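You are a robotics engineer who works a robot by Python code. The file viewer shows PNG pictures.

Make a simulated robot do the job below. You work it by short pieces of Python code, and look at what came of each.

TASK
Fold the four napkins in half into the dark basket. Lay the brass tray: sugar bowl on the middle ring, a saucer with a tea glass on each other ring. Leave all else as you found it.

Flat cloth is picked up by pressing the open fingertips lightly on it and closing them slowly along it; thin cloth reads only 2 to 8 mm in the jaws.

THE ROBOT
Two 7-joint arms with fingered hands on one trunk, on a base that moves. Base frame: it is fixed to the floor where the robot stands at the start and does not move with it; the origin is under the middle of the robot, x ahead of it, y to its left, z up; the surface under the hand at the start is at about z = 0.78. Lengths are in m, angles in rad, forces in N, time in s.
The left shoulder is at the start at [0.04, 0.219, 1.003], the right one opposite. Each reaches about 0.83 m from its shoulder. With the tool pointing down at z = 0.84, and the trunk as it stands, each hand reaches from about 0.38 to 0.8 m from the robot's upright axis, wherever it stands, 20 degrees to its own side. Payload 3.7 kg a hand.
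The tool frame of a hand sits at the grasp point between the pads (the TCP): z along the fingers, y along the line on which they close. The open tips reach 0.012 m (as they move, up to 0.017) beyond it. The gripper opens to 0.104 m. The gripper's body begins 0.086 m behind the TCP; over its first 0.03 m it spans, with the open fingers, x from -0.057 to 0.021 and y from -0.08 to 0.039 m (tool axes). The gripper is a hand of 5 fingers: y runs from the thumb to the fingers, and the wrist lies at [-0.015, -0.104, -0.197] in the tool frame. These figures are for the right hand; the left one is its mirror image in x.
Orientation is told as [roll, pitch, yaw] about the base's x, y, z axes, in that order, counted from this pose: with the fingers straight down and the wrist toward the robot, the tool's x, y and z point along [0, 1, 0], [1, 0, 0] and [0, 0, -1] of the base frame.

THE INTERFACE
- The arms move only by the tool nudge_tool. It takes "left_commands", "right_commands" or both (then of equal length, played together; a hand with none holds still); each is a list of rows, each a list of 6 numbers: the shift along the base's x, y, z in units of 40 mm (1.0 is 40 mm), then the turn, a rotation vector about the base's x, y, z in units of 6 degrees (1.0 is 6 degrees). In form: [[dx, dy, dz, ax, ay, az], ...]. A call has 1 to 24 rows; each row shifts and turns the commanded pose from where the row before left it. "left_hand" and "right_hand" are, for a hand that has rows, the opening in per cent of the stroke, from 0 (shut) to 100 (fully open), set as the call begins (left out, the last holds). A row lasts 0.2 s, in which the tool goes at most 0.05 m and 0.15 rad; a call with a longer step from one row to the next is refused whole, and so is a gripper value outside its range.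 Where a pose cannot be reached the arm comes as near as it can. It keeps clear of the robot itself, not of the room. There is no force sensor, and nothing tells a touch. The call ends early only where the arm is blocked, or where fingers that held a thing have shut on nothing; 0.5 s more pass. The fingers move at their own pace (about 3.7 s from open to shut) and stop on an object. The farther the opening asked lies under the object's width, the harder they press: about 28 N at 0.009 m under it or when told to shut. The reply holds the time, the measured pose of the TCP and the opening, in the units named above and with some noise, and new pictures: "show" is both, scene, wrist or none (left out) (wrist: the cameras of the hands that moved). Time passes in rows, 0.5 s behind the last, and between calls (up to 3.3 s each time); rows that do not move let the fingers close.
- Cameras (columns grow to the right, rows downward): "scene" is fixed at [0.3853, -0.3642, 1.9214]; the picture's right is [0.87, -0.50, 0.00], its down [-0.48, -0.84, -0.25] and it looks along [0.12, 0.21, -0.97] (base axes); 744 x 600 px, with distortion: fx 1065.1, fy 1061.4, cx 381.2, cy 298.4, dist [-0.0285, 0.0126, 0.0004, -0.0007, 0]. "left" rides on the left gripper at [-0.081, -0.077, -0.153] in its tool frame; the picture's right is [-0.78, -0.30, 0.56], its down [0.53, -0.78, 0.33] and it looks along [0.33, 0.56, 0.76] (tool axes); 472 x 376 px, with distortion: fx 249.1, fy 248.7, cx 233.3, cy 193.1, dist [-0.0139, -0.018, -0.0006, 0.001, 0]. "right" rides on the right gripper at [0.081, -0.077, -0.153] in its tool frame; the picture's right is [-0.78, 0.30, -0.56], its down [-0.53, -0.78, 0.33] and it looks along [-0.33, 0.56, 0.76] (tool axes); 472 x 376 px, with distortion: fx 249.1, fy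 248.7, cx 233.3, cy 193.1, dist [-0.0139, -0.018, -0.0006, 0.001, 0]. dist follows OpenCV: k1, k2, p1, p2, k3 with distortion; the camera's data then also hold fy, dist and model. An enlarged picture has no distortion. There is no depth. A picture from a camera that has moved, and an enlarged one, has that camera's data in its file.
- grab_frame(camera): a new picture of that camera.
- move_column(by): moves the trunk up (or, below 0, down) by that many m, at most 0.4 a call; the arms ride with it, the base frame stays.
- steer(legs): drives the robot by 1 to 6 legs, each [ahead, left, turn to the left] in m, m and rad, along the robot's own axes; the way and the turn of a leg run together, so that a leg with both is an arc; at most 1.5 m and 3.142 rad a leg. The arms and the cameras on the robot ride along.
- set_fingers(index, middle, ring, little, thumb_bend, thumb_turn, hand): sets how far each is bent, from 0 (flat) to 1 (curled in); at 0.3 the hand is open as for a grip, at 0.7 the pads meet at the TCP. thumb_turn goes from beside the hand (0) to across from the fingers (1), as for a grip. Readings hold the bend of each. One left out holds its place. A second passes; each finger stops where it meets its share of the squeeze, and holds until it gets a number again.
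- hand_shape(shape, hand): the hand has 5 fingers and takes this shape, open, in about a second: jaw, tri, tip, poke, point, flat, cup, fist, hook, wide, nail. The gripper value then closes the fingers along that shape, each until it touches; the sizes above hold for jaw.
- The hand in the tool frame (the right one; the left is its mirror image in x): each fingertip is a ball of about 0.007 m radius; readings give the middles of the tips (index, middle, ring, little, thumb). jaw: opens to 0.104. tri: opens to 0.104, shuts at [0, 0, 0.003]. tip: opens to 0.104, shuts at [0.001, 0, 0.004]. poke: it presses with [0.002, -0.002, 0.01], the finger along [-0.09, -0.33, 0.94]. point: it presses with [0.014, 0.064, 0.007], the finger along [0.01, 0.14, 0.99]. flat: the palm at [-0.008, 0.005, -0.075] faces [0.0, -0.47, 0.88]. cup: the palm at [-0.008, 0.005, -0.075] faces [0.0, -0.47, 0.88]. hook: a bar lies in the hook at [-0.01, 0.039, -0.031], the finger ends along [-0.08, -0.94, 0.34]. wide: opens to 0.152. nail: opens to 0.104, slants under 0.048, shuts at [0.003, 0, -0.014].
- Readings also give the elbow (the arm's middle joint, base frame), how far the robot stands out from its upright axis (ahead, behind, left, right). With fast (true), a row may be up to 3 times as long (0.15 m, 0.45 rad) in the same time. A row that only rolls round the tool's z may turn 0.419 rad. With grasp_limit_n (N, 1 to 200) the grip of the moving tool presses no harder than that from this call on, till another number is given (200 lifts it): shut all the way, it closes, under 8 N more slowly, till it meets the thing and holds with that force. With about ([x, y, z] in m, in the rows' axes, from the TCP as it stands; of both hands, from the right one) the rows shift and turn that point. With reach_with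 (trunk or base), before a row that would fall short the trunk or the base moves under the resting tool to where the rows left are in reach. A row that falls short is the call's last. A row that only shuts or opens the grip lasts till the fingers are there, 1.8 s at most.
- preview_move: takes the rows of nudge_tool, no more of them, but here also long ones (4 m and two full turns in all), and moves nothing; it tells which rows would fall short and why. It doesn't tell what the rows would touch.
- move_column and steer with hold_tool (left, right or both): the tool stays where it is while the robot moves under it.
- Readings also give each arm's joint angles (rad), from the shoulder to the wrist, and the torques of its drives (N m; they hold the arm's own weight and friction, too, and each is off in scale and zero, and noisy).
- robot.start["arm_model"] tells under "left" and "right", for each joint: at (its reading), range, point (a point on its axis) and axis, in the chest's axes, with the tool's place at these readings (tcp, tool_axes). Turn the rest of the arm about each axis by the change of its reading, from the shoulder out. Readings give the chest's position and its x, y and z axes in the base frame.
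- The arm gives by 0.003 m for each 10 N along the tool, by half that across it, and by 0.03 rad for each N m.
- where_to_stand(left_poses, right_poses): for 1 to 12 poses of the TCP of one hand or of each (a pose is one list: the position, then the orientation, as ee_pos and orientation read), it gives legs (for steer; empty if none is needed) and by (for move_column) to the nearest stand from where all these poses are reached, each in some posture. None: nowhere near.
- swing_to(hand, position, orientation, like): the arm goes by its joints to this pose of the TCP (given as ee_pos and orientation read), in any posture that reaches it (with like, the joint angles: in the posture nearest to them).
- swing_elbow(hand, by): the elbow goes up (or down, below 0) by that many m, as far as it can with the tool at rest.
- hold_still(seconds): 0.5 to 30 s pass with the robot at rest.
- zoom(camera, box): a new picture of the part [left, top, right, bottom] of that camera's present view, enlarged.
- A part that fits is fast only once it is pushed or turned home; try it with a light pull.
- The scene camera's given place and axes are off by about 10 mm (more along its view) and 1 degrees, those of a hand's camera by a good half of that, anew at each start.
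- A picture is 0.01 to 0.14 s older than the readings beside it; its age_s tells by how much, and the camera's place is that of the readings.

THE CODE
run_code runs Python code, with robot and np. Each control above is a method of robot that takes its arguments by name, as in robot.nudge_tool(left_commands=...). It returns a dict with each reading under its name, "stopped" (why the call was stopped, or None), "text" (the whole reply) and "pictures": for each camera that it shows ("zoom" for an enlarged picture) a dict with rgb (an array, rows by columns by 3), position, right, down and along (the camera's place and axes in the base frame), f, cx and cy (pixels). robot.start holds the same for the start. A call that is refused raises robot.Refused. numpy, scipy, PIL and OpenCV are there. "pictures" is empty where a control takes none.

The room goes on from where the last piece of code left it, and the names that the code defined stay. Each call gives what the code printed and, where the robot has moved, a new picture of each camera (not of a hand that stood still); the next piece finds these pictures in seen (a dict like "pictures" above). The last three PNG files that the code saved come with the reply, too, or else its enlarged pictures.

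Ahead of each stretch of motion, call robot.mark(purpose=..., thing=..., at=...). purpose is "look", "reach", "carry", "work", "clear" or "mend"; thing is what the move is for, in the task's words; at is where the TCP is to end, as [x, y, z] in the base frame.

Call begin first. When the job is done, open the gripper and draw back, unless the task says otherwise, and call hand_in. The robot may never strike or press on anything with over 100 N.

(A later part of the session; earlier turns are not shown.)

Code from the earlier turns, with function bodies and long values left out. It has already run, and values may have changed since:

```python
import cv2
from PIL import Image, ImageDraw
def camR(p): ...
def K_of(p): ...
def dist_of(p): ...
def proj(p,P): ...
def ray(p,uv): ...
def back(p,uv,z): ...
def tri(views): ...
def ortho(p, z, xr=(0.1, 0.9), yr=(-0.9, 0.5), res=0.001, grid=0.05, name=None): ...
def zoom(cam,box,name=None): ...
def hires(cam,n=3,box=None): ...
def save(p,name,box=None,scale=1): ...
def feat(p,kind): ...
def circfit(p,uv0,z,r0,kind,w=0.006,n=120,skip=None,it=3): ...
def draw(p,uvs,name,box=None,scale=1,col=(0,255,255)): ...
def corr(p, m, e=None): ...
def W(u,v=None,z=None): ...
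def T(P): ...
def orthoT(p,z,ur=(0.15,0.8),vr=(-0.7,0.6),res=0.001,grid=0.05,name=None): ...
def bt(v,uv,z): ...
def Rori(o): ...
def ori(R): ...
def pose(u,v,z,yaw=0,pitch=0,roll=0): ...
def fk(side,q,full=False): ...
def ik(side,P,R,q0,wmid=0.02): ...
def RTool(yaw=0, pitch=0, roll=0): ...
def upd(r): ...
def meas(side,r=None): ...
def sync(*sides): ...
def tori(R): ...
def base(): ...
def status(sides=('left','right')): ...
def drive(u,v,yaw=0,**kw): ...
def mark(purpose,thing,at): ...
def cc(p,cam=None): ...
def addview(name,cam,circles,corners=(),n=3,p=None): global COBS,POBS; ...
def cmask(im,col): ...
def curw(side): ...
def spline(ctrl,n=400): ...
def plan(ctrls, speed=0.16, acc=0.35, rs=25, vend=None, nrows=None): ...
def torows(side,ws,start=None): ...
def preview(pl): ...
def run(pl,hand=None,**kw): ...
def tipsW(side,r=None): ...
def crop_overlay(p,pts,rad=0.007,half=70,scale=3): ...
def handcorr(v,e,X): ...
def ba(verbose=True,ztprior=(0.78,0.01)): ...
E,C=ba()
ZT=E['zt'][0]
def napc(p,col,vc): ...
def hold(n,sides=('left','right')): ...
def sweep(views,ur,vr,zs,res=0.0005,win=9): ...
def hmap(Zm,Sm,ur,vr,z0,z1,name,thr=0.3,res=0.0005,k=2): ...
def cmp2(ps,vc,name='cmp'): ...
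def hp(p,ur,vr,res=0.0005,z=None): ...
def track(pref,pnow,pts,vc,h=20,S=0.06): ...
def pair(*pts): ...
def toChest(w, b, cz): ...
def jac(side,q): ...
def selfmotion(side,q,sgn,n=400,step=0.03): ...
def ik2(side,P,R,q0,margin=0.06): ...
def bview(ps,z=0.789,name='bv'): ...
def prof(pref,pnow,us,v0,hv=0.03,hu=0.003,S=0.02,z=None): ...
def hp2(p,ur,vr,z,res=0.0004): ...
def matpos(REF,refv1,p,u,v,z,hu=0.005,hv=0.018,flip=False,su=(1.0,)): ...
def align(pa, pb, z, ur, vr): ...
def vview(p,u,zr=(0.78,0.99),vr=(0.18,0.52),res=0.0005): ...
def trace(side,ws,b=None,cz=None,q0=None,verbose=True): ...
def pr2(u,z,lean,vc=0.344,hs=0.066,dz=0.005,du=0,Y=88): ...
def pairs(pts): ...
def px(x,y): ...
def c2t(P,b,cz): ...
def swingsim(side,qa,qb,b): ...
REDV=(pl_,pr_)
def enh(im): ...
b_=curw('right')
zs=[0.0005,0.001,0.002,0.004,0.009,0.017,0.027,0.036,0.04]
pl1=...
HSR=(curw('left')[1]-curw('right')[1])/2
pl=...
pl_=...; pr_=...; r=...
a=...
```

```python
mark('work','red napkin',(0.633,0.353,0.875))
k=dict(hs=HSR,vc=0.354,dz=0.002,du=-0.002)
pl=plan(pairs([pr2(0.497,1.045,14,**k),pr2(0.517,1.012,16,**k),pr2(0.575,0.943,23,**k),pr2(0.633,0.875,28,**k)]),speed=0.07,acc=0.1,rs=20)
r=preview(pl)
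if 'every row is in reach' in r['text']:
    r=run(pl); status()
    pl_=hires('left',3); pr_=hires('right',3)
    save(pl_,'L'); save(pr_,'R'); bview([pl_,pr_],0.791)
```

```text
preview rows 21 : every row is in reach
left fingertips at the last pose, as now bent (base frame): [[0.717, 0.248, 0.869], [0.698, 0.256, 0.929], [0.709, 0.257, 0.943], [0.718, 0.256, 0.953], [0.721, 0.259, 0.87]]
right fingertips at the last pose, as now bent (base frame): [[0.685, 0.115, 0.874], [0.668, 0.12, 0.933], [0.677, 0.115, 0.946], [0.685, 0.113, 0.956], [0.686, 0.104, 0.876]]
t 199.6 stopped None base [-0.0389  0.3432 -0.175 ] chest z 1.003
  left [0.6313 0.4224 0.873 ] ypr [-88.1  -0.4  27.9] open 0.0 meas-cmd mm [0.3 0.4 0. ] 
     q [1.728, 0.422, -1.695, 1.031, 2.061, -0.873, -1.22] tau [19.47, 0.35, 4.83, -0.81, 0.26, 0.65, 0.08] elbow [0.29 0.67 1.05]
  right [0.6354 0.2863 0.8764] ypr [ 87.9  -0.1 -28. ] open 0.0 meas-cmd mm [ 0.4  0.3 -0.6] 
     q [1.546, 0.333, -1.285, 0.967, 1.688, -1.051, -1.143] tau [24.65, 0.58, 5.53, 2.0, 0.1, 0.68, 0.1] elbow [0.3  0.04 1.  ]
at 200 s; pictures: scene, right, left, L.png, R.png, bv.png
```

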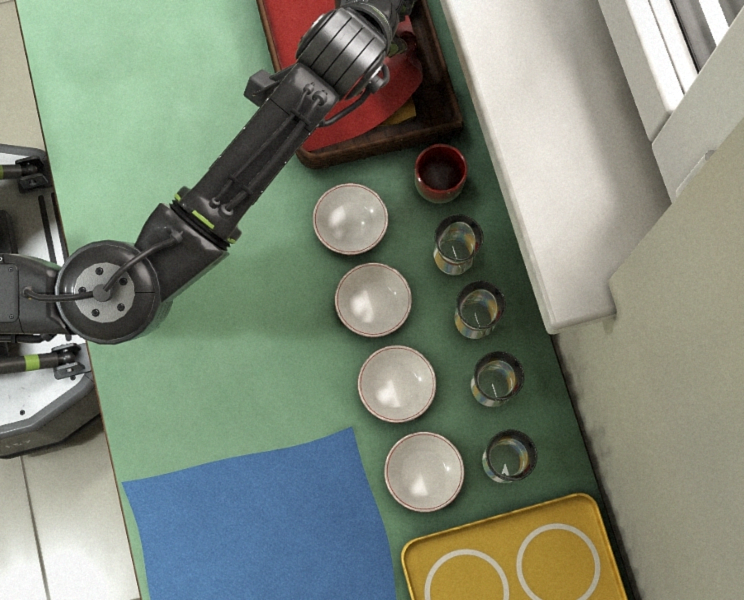

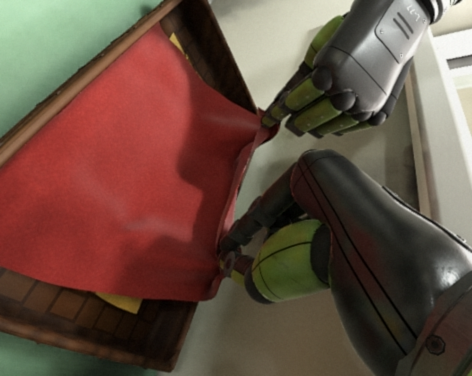

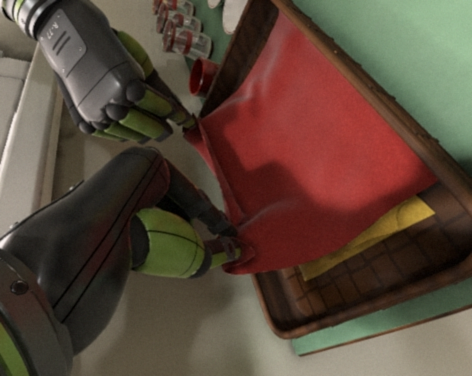

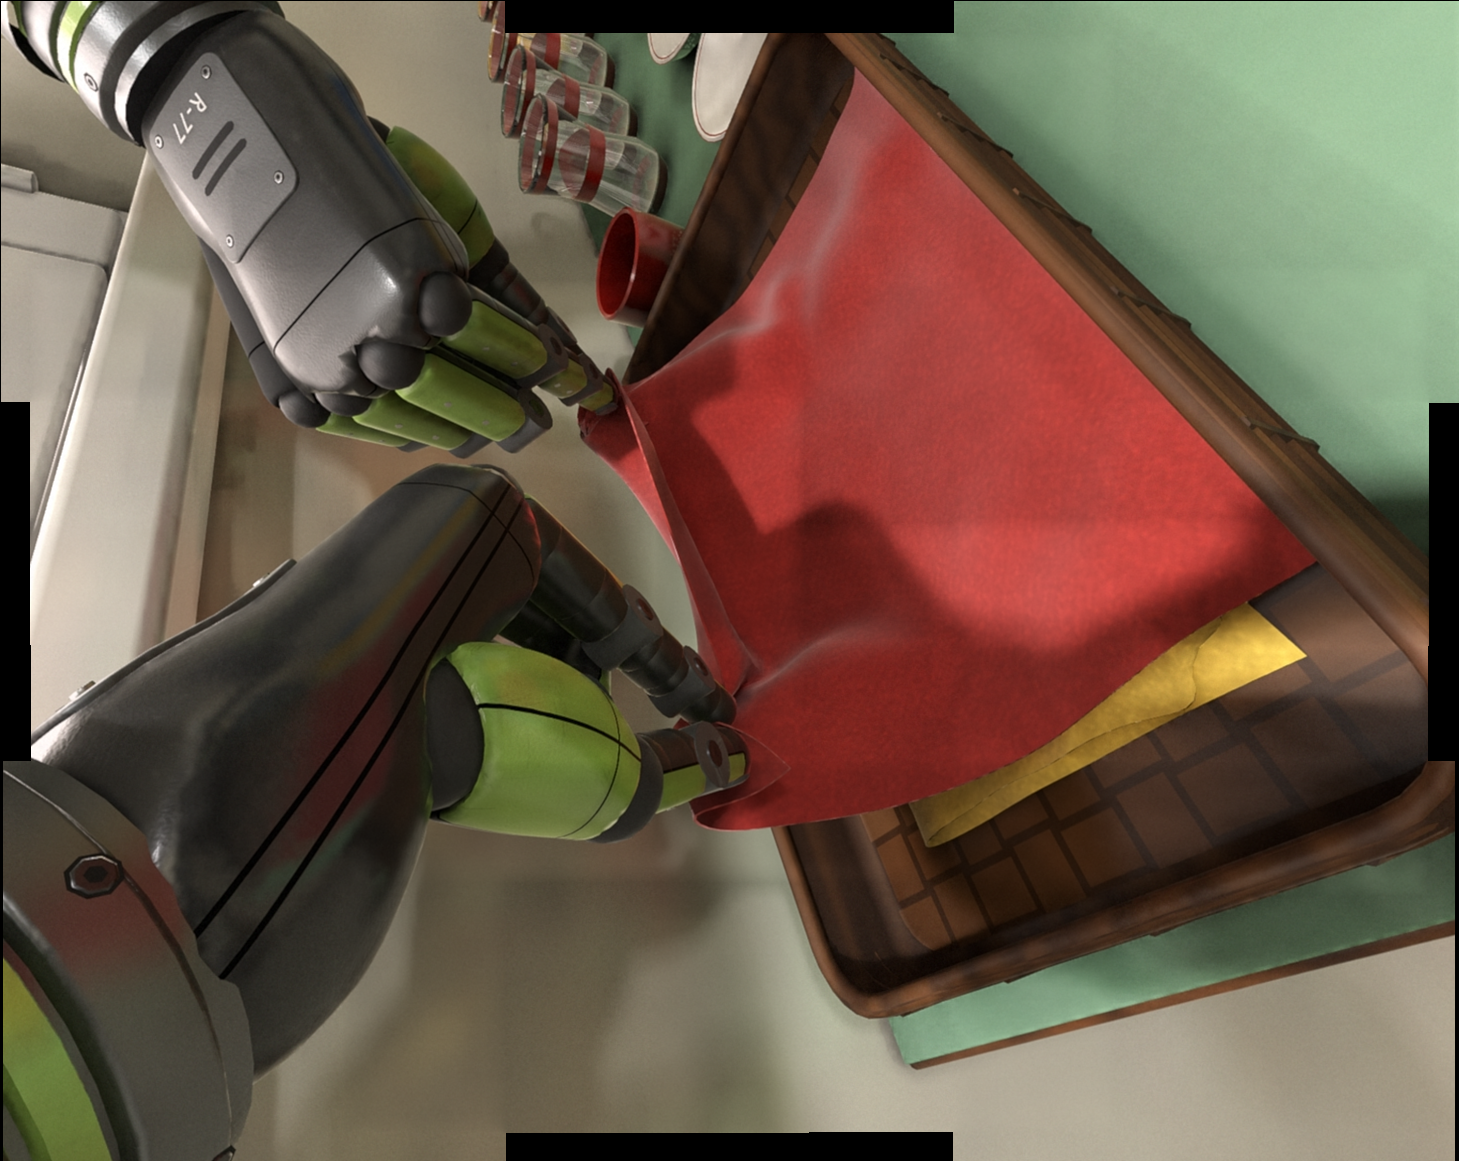

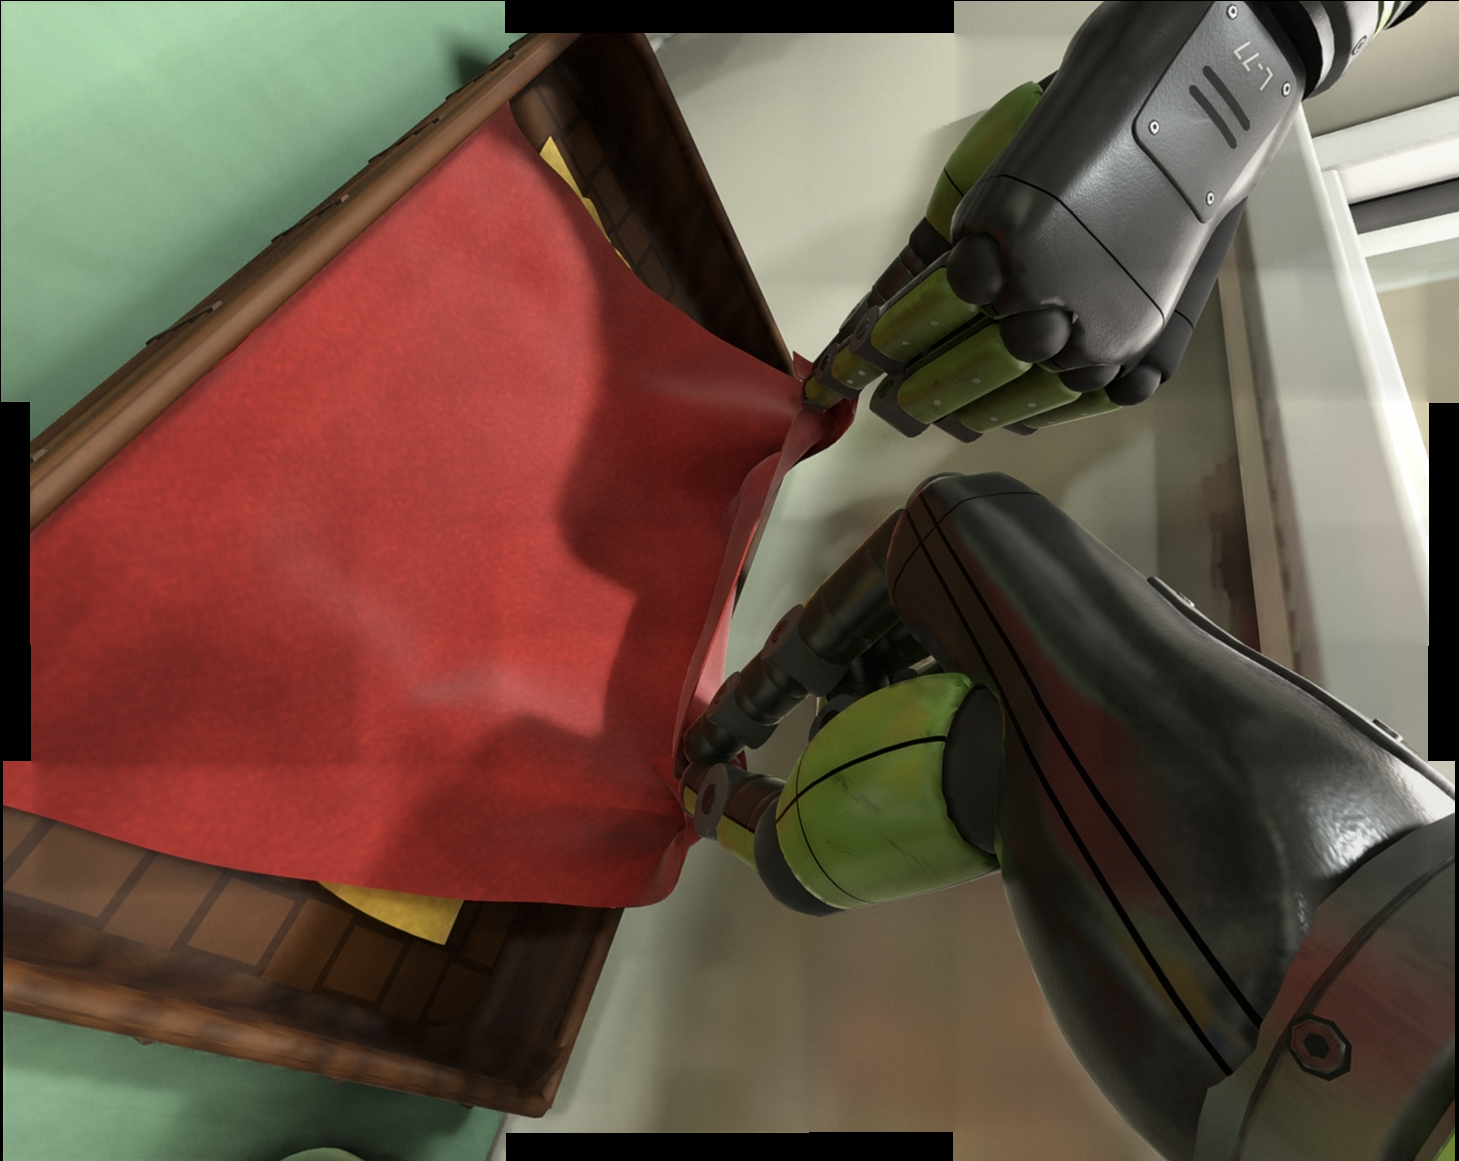

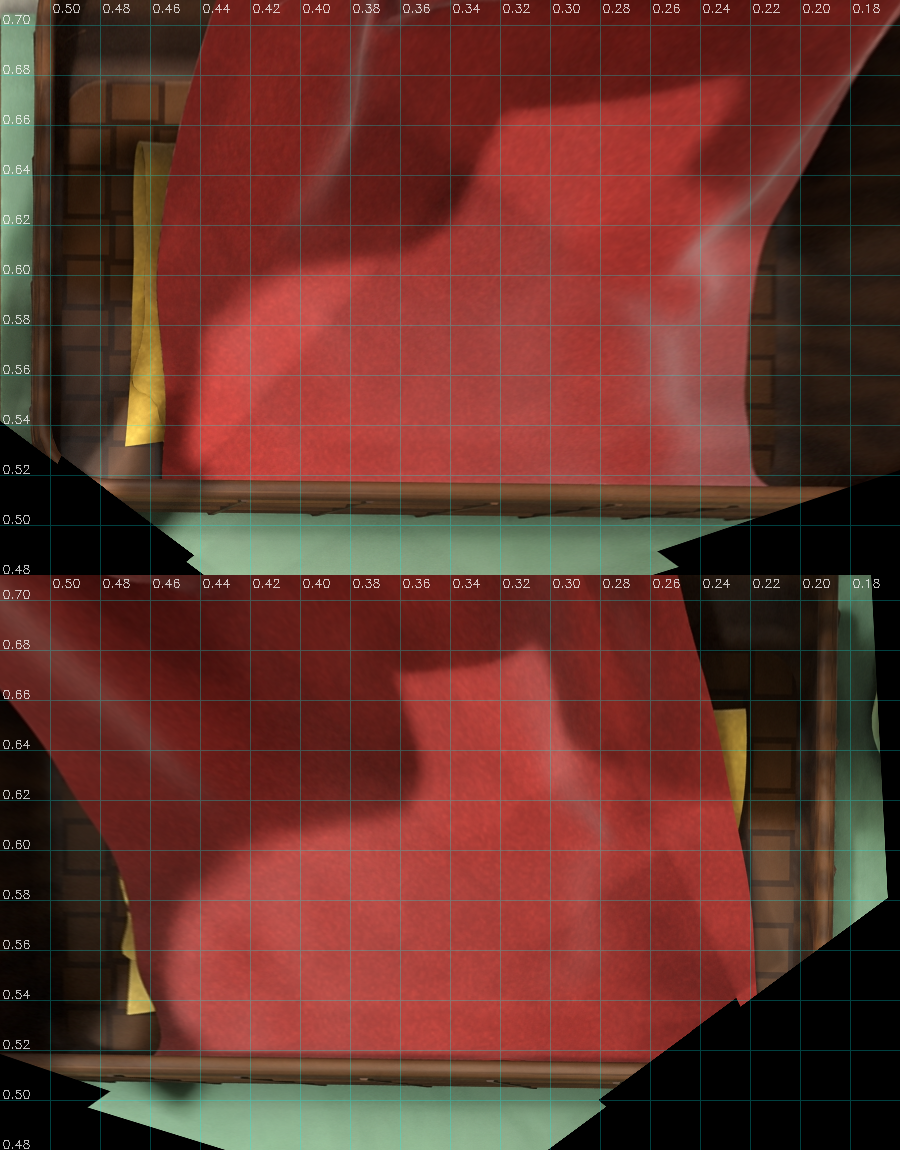

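```python
p=zoom('scene',[235,0,375,180],'zs')
ps_=hires('scene',6,[240,0,360,175])
orthoT(cc(ps_),0.79,ur=(0.48,0.60),vr=(0.17,0.40),res=0.00025,grid=0.01,name='cmp');
```

```text
at 200 s; pictures: zs.png, cmp.png
```

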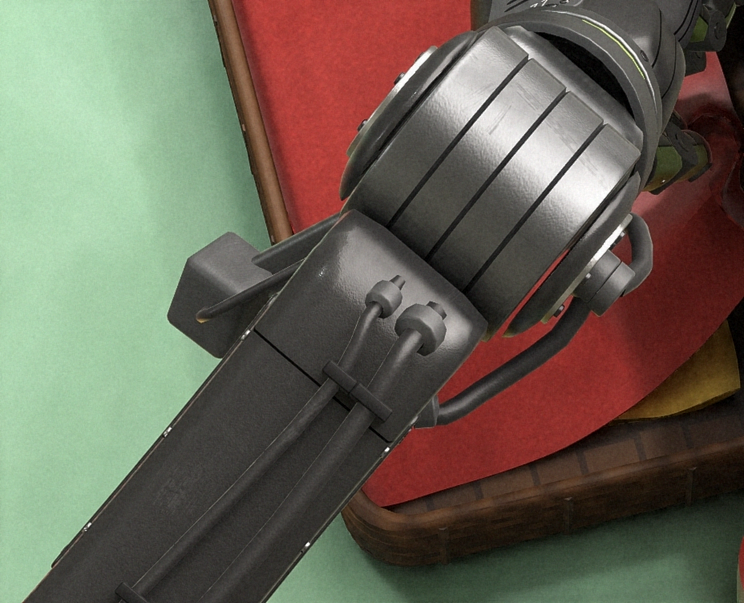

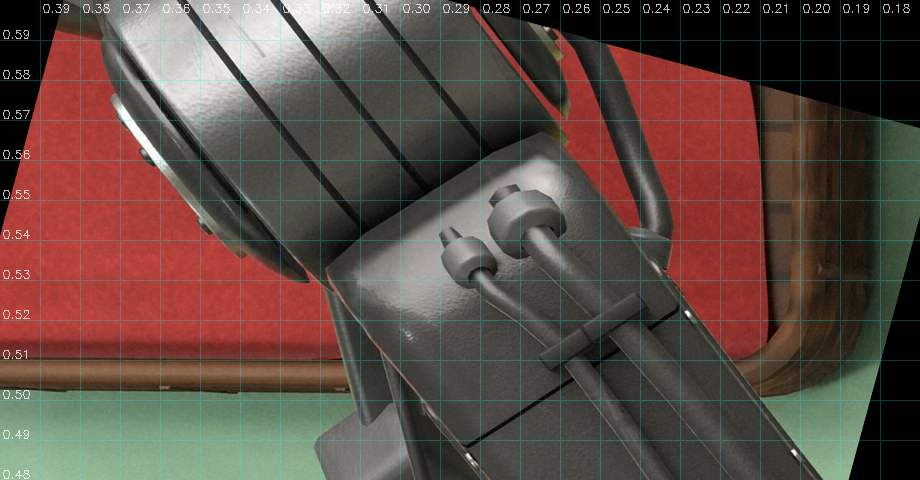

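```python
REFR=hp2(cc(REDV[0]),(0.2,0.52),(0.19,0.51),ZT)
for p in (pl_,pr_):
  for u in (0.53,0.55,0.57):
    print(p['cam'],u,[tuple(np.round(matpos(REFR,0.51,cc(p),u,v,0.791,hu=0.007,hv=0.02,flip=True),3)[:3].tolist()) for v in (0.41,0.34,0.27)])
```

```text
left 0.53 [(0.299, 0.229, 0.48), (0.521, 0.224, 0.479), (0.682, 0.216, 0.479)]
left 0.55 [(0.329, 0.225, 0.473), (0.425, 0.217, 0.473), (0.506, 0.228, 0.479)]
left 0.57 [(0.328, 0.222, 0.479), (0.337, 0.226, 0.473), (0.374, 0.422, 0.487)]
right 0.53 [(0.656, 0.226, 0.479), (0.412, 0.228, 0.479), (0.654, 0.226, 0.469)]
right 0.55 [(0.398, 0.214, 0.473), (0.471, 0.228, 0.479), (0.353, 0.218, 0.479)]
right 0.57 [(0.337, 0.228, 0.479), (0.279, 0.364, 0.4), (0.345, 0.221, 0.473)]
at 200 s; pictures: none, as the robot has not moved
```

```python
def matpos2(ref,ur,vr,p,u,v,z,hu=0.008,hv=0.02,flips=(True,)):
    res=0.0004; REF=hp2(ref,ur,vr,ZT); t0=hp2(p,(u-hu-0.004,u+hu+0.004),(v-hv-0.004,v+hv+0.004),z)[10:-10,10:-10]; best=(-1,)
    for f in flips:
      for ang in (-3,0,3):
        t=cv2.warpAffine(t0,cv2.getRotationMatrix2D((t0.shape[1]/2,t0.shape[0]/2),ang,1),t0.shape[::-1],borderMode=cv2.BORDER_REFLECT)
        if f: t=t[::-1].copy()
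        m=cv2.matchTemplate(REF,t,cv2.TM_CCOEFF_NORMED); _,mx,_,l=cv2.minMaxLoc(m)
        if mx>best[0]: best=(round(mx,2),round(ur[1]-(l[1]+t.shape[0]/2)*res,4),round(vr[1]-(l[0]+t.shape[1]/2)*res,4),f,ang)
    return best
for p in (pl_,pr_):
  for u in (0.535,0.55,0.565):
    print(p['cam'],u,[matpos2(cc(REDV[0]),(0.37,0.472),(0.235,0.462),cc(p),u,v,0.791,flips=(True,False)) for v in (0.40,0.34,0.28)])
```

```text
left 0.535 [(0.27, 0.4546, 0.3578, True, -3), (0.32, 0.4202, 0.405, True, -3), (0.25, 0.4266, 0.4302, False, 3)]
left 0.55 [(0.24, 0.4562, 0.277, True, 3), (0.24, 0.4366, 0.407, False, -3), (0.25, 0.3822, 0.2946, False, -3)]
left 0.565 [(0.26, 0.3906, 0.389, False, -3), (0.25, 0.4366, 0.3578, True, 3), (0.24, 0.4458, 0.2874, False, 0)]
right 0.535 [(0.24, 0.443, 0.4394, False, 0), (0.28, 0.457, 0.3318, True, 3), (0.26, 0.3834, 0.2778, True, 0)]
right 0.55 [(0.26, 0.421, 0.4034, True, -3), (0.24, 0.3982, 0.3786, True, -3), (0.26, 0.4338, 0.3026, True, -3)]
right 0.565 [(0.3, 0.4282, 0.379, False, -3), (0.27, 0.3962, 0.419, True, 3), (0.3, 0.379, 0.3658, True, 0)]
at 200 s; pictures: none, as the robot has not moved
```

```python
mark('mend','red napkin',(0.578,0.357,0.988))
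k=dict(hs=HSR,vc=0.358,dz=0.002,du=-0.002)
pl=plan(pairs([pr2(0.612,0.93,28,**k),pr2(0.578,0.988,26,**k)]),speed=0.1,acc=0.15,rs=20)
r=run(pl); status()
pl_=hires('left',3); pr_=hires('right',3)
save(pl_,'L'); bview([pl_,pr_],0.791)
```

```text
t 202.0 stopped None base [-0.0389  0.3432 -0.175 ] chest z 1.0021
  left [0.5766 0.4267 0.986 ] ypr [-88.   -0.3  26.4] open 0.0 meas-cmd mm [0.6 0.7 0. ] 
     q [1.969, 0.508, -1.698, 1.203, 2.108, -1.025, -1.033] tau [17.55, -0.29, 5.48, -1.44, 0.28, 0.6, 0.1] elbow [0.27 0.7  1.11]
  right [0.5812 0.291  0.9893] ypr [ 87.9  -0.2 -26.1] open 0.0 meas-cmd mm [ 1.2  1.  -0.7] 
     q [1.737, 0.389, -1.248, 1.129, 1.73, -1.236, -0.929] tau [23.6, -0.27, 5.89, 0.92, 0.05, 0.68, 0.12] elbow [0.29 0.02 1.06]
at 202 s; pictures: scene, right, left, L.png, bv.png
```

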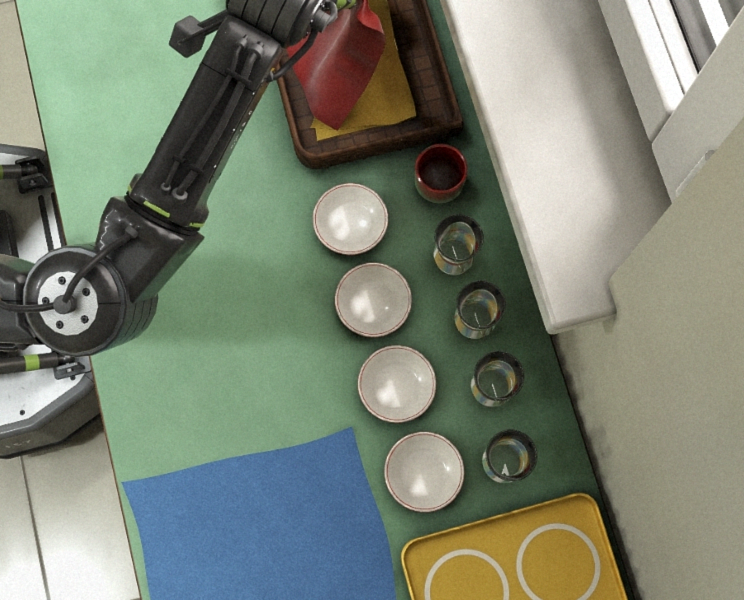

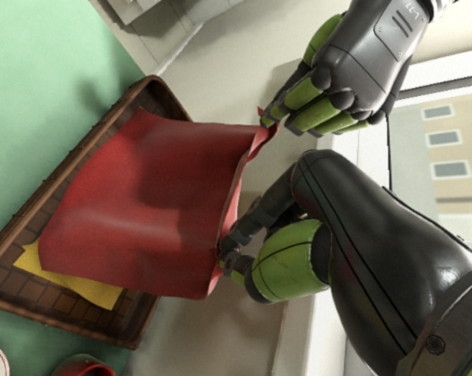

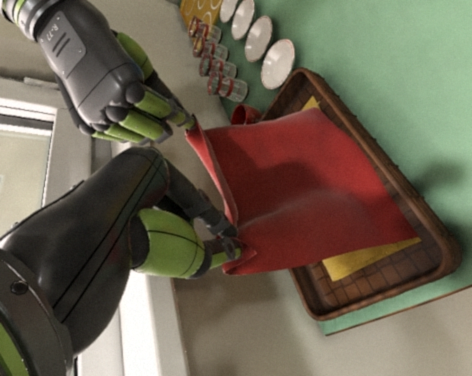

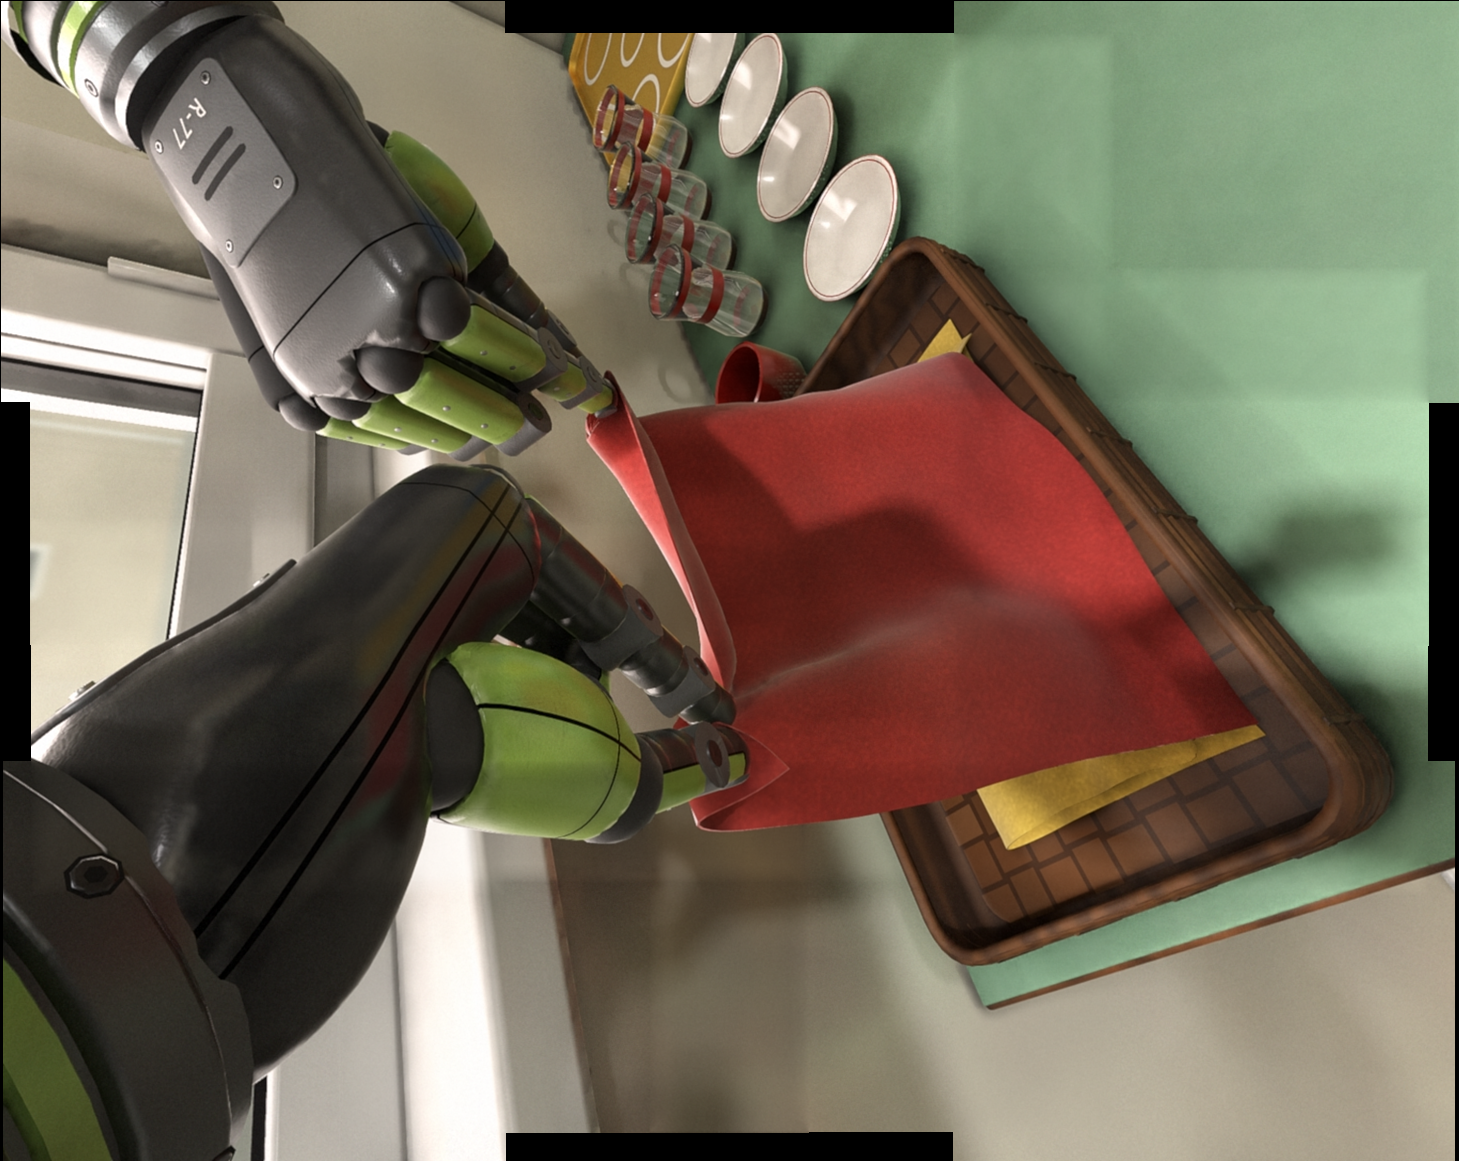

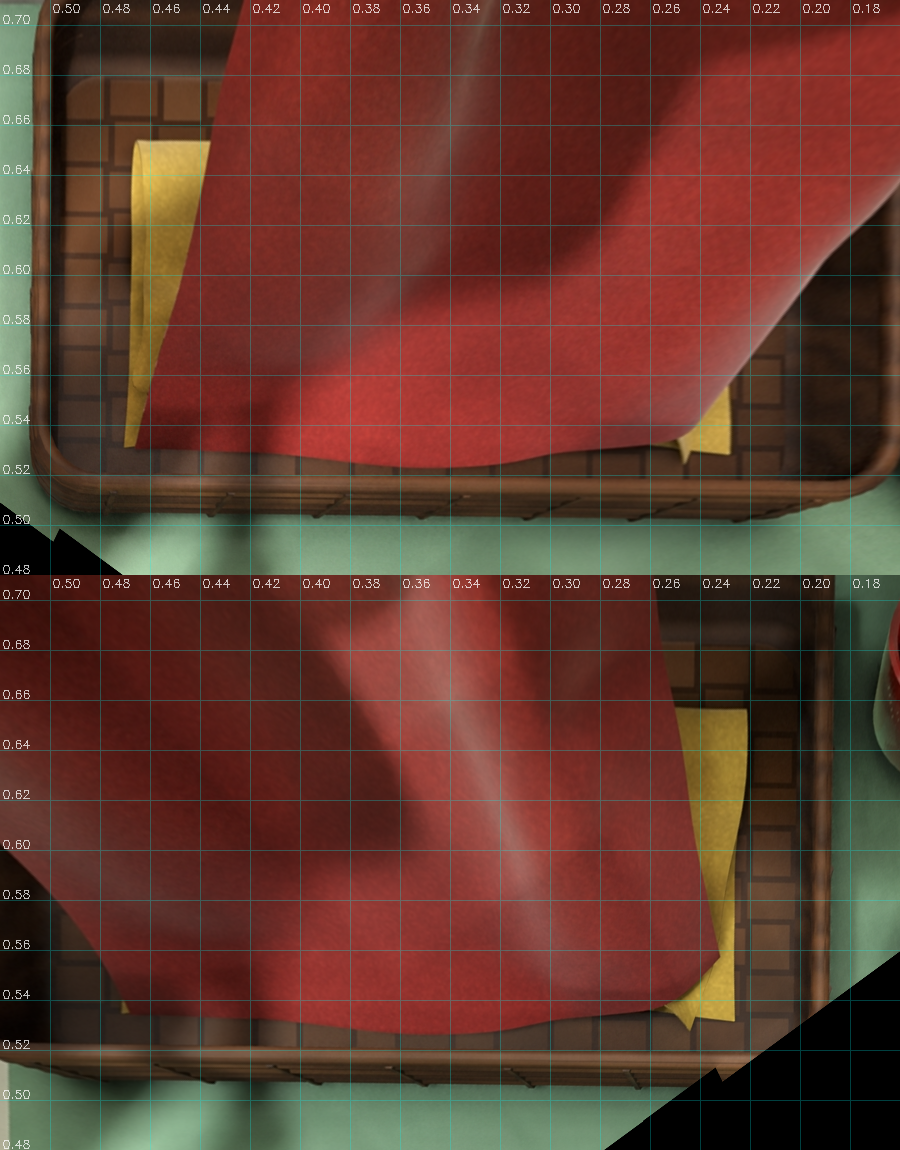

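```python
a=zoom('right',[5,215,95,305]); a['cam']='right'; b=zoom('scene',[295,70,385,150]); b['cam']='scene'
Image.fromarray(np.hstack([cv2.resize(a['rgb'],None,fx=600/a['rgb'].shape[0],fy=600/a['rgb'].shape[0],interpolation=cv2.INTER_CUBIC),b['rgb'][:600]])).save('z2.png'); print(a['rgb'].shape,b['rgb'].shape)
```

```text
(376, 472, 3) (603, 744, 3)
at 202 s; pictures: z2.png
```

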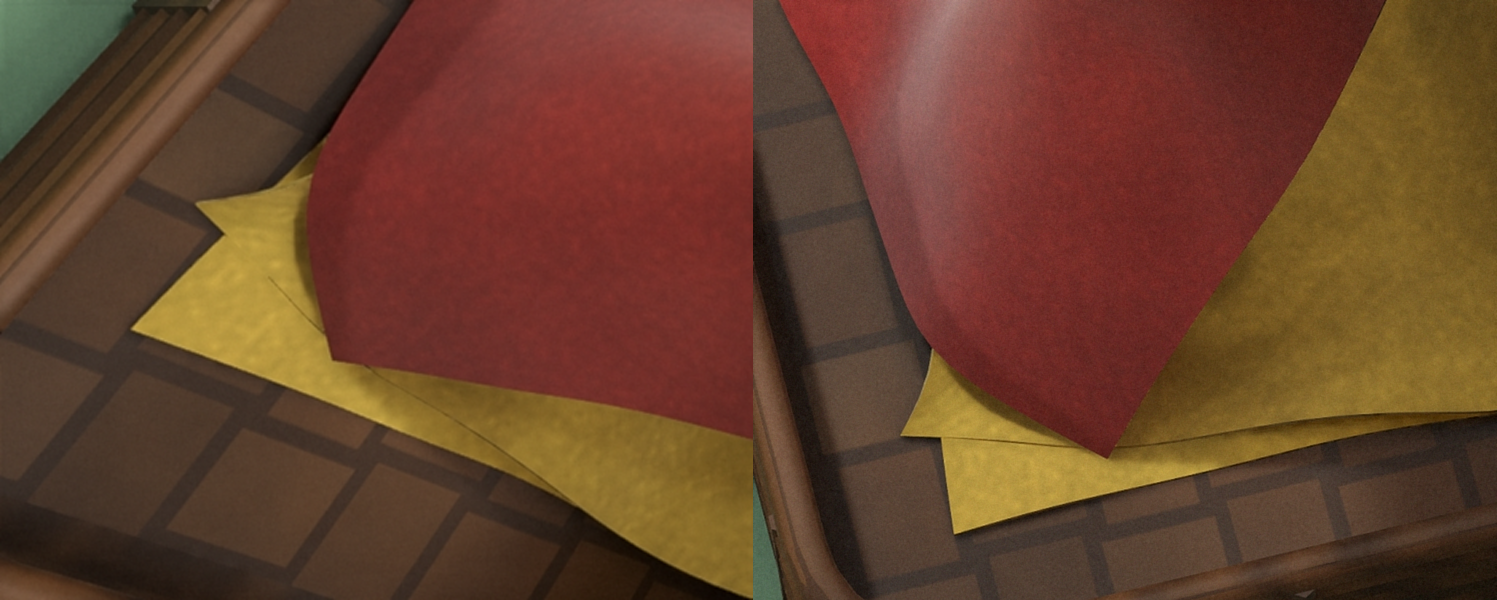

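```python
mark('work','red napkin',(0.64,0.355,0.872))
k=dict(hs=HSR,vc=0.355,dz=-0.001,du=0.001)
pl=plan(pairs([pr2(0.586,0.955,27,**k),pr2(0.615,0.905,28,**k),pr2(0.641,0.866,28,**k)]),speed=0.07,acc=0.12,rs=20)
r=run(pl); status()
pl_=hires('left',3); pr_=hires('right',3)
save(pr_,'R'); bview([pl_,pr_],0.791)
```

```text
t 205.3 stopped None base [-0.0389  0.3432 -0.175 ] chest z 1.002
  left [0.6422 0.4231 0.8672] ypr [-88.   -0.1  27.7] open 0.0 meas-cmd mm [0.2 0.1 0.2] 
     q [1.705, 0.387, -1.679, 0.948, 2.084, -0.894, -1.272] tau [19.56, 0.26, 4.85, -0.91, 0.36, 0.61, 0.03] elbow [0.3  0.66 1.04]
  right [0.6404 0.2879 0.8642] ypr [ 87.9  -0.2 -27.9] open 0.0 meas-cmd mm [ 0.4  0.9 -0.8] 
     q [1.529, 0.314, -1.285, 0.934, 1.686, -1.04, -1.169] tau [25.73, 0.44, 5.3, 2.07, 0.1, 0.7, 0.08] elbow [0.3  0.04 1.  ]
at 205 s; pictures: scene, right, left, R.png, bv.png
```

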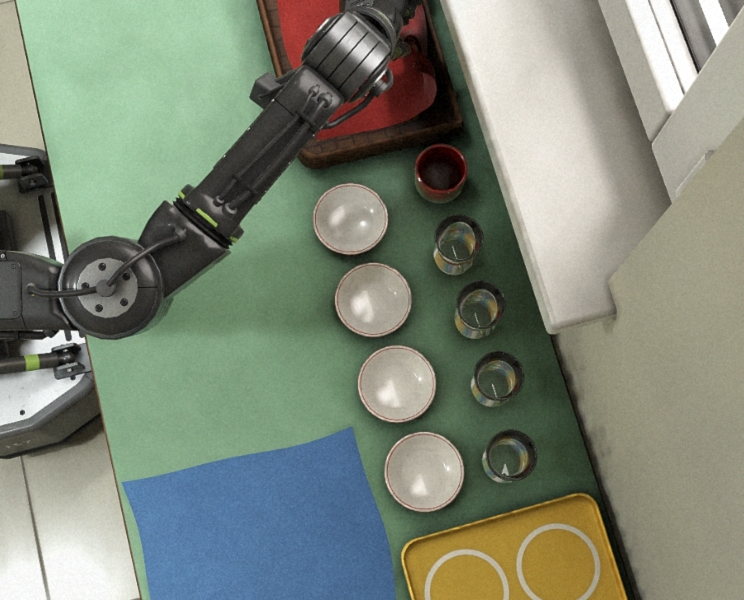

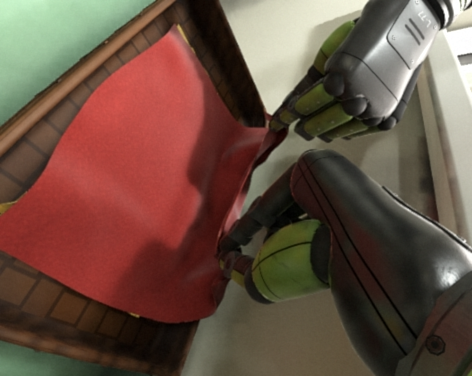

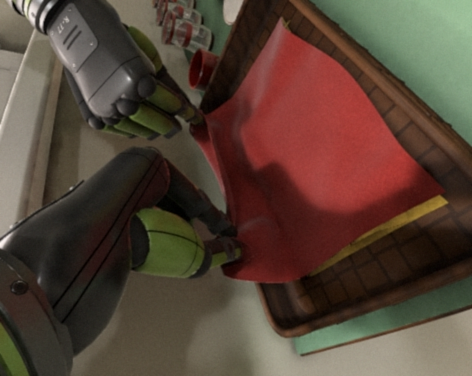

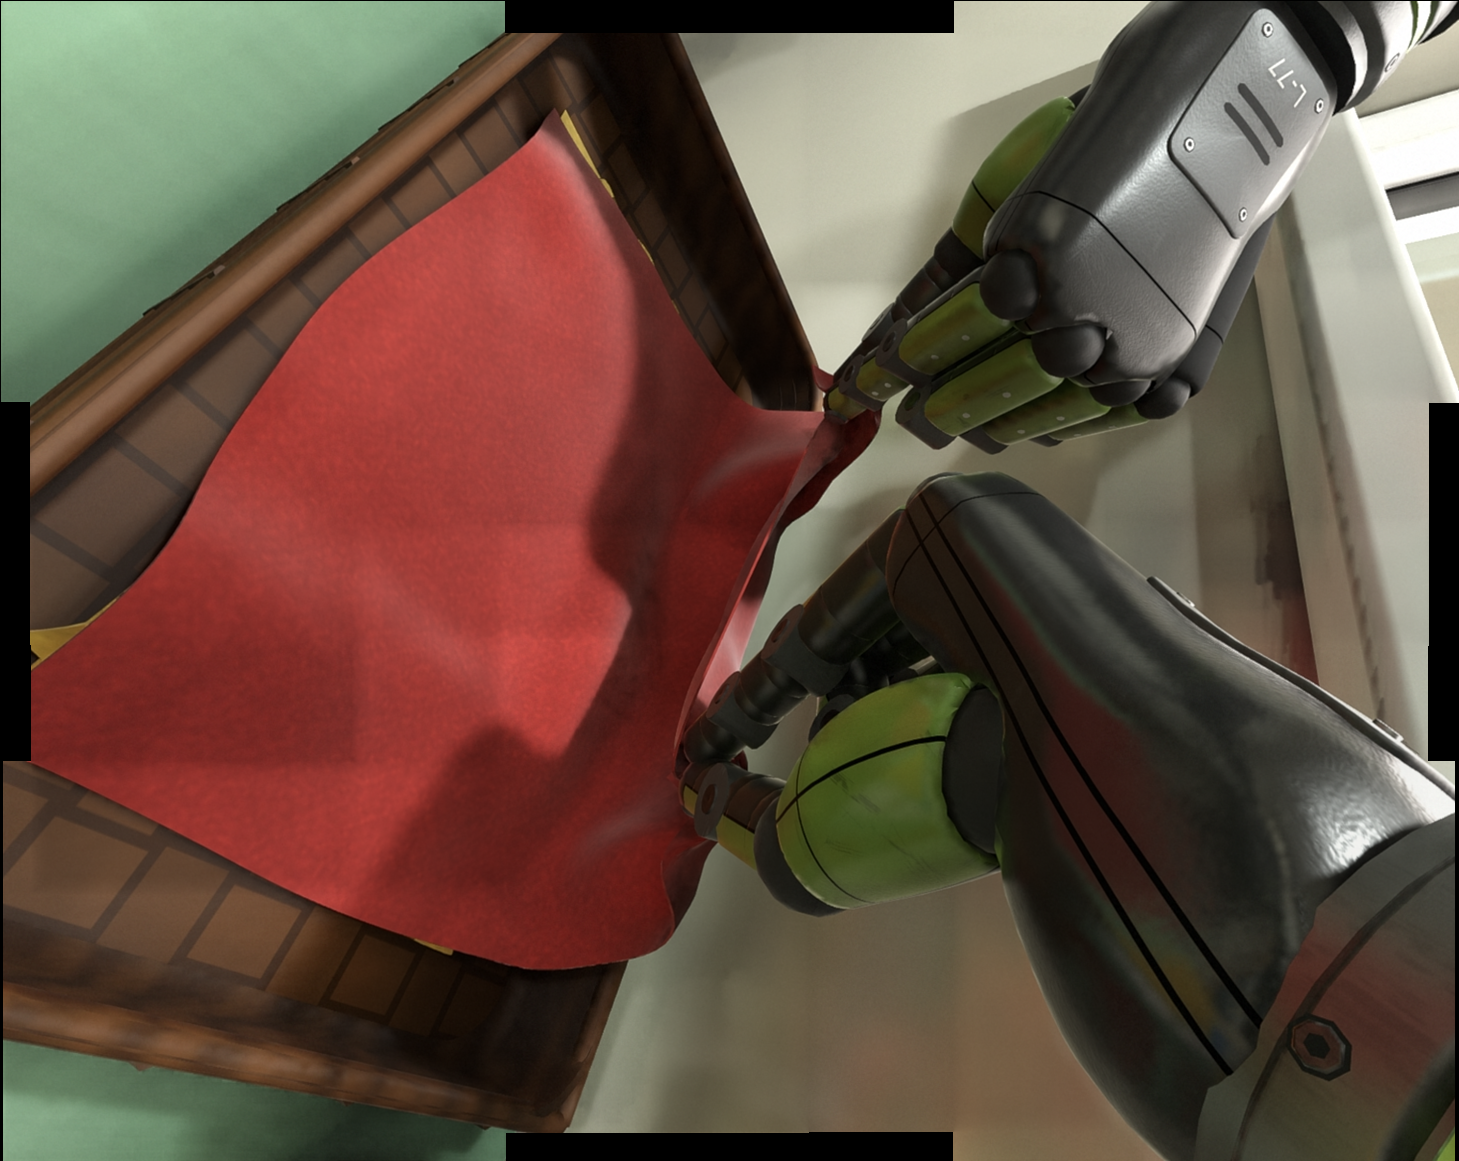

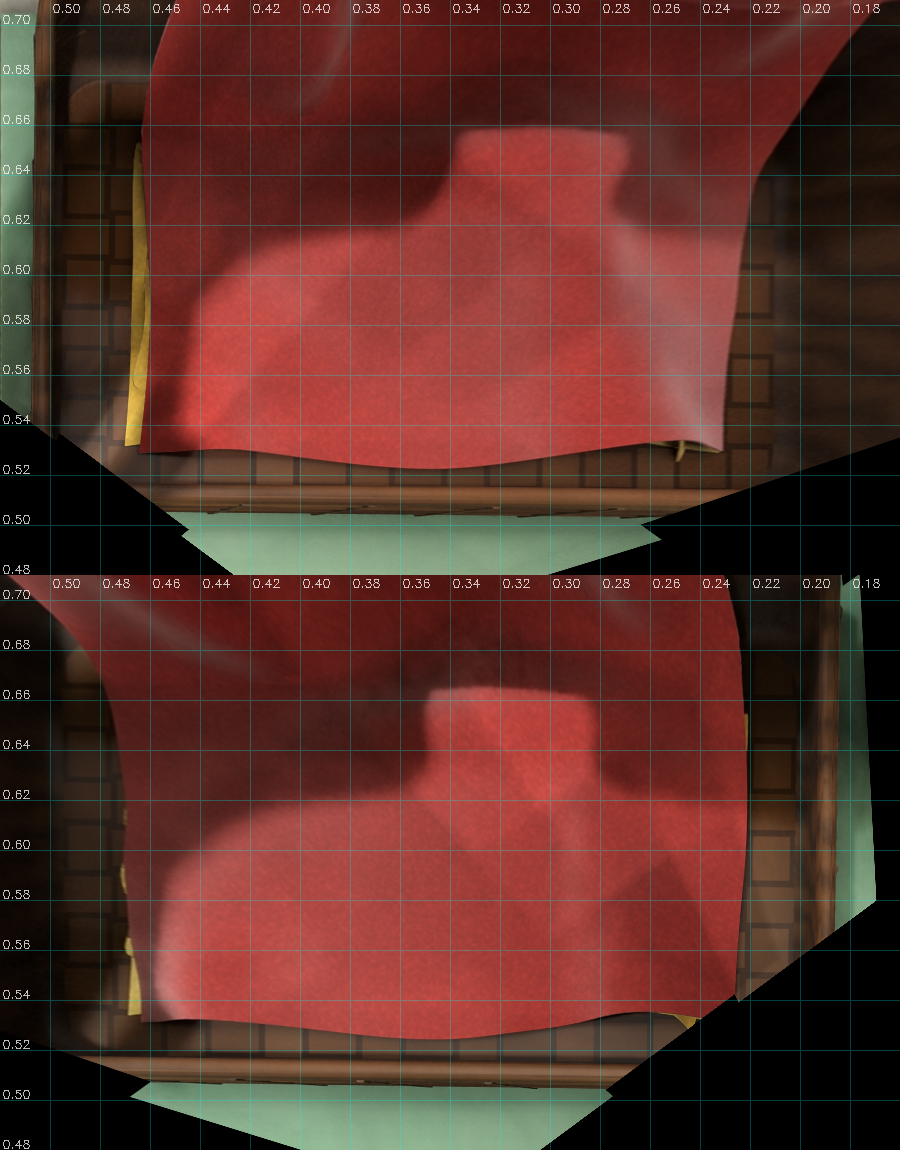

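```python
mark('work','red napkin',(0.539,0.347,0.802))
k=dict(hs=HSR,dz=0,du=-0.0015)
pl=plan(pairs([pr2(0.615,0.856,22,vc=0.352,**k),pr2(0.565,0.838,10,vc=0.348,**k),pr2(0.541,0.816,3,vc=0.347,**k)]),speed=0.07,acc=0.12,rs=22)
r=preview(pl)
if 'every row is in reach' in r['text']:
    r=run(pl); status()
    pl_=hires('left',3); pr_=hires('right',3)
    save(pl_,'L'); save(pr_,'R'); bview([pl_,pr_],0.792)
```

```text
preview rows 11 : every row is in reach
left fingertips at the last pose, as now bent (base frame): [[0.625, 0.264, 0.812], [0.633, 0.267, 0.875], [0.649, 0.267, 0.883], [0.661, 0.265, 0.889], [0.629, 0.276, 0.812]]
right fingertips at the last pose, as now bent (base frame): [[0.592, 0.133, 0.814], [0.601, 0.129, 0.874], [0.615, 0.123, 0.882], [0.626, 0.12, 0.888], [0.594, 0.122, 0.814]]
t 207.9 stopped None base [-0.0389  0.3432 -0.175 ] chest z 1.0028
  left [0.5401 0.4159 0.8154] ypr [-88.   -0.2   3. ] open 0.0 meas-cmd mm [ 0.6  0.9 -0.6] 
     q [1.665, 0.447, -1.712, 1.101, 2.204, -1.101, -1.042] tau [18.27, -0.16, 5.64, -1.4, 0.57, 0.19, -0.02] elbow [0.29 0.68 1.03]
  right [0.5423 0.2796 0.8154] ypr [87.9 -0.  -2.9] open 0.0 meas-cmd mm [-0.2  0.6 -0.6] 
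     q [1.447, 0.391, -1.271, 1.061, 1.827, -1.297, -0.951] tau [23.87, 0.44, 5.79, 1.4, 0.46, 0.28, 0.04] elbow [0.3  0.02 0.97]
at 208 s; pictures: scene, right, left, L.png, R.png, bv.png
```

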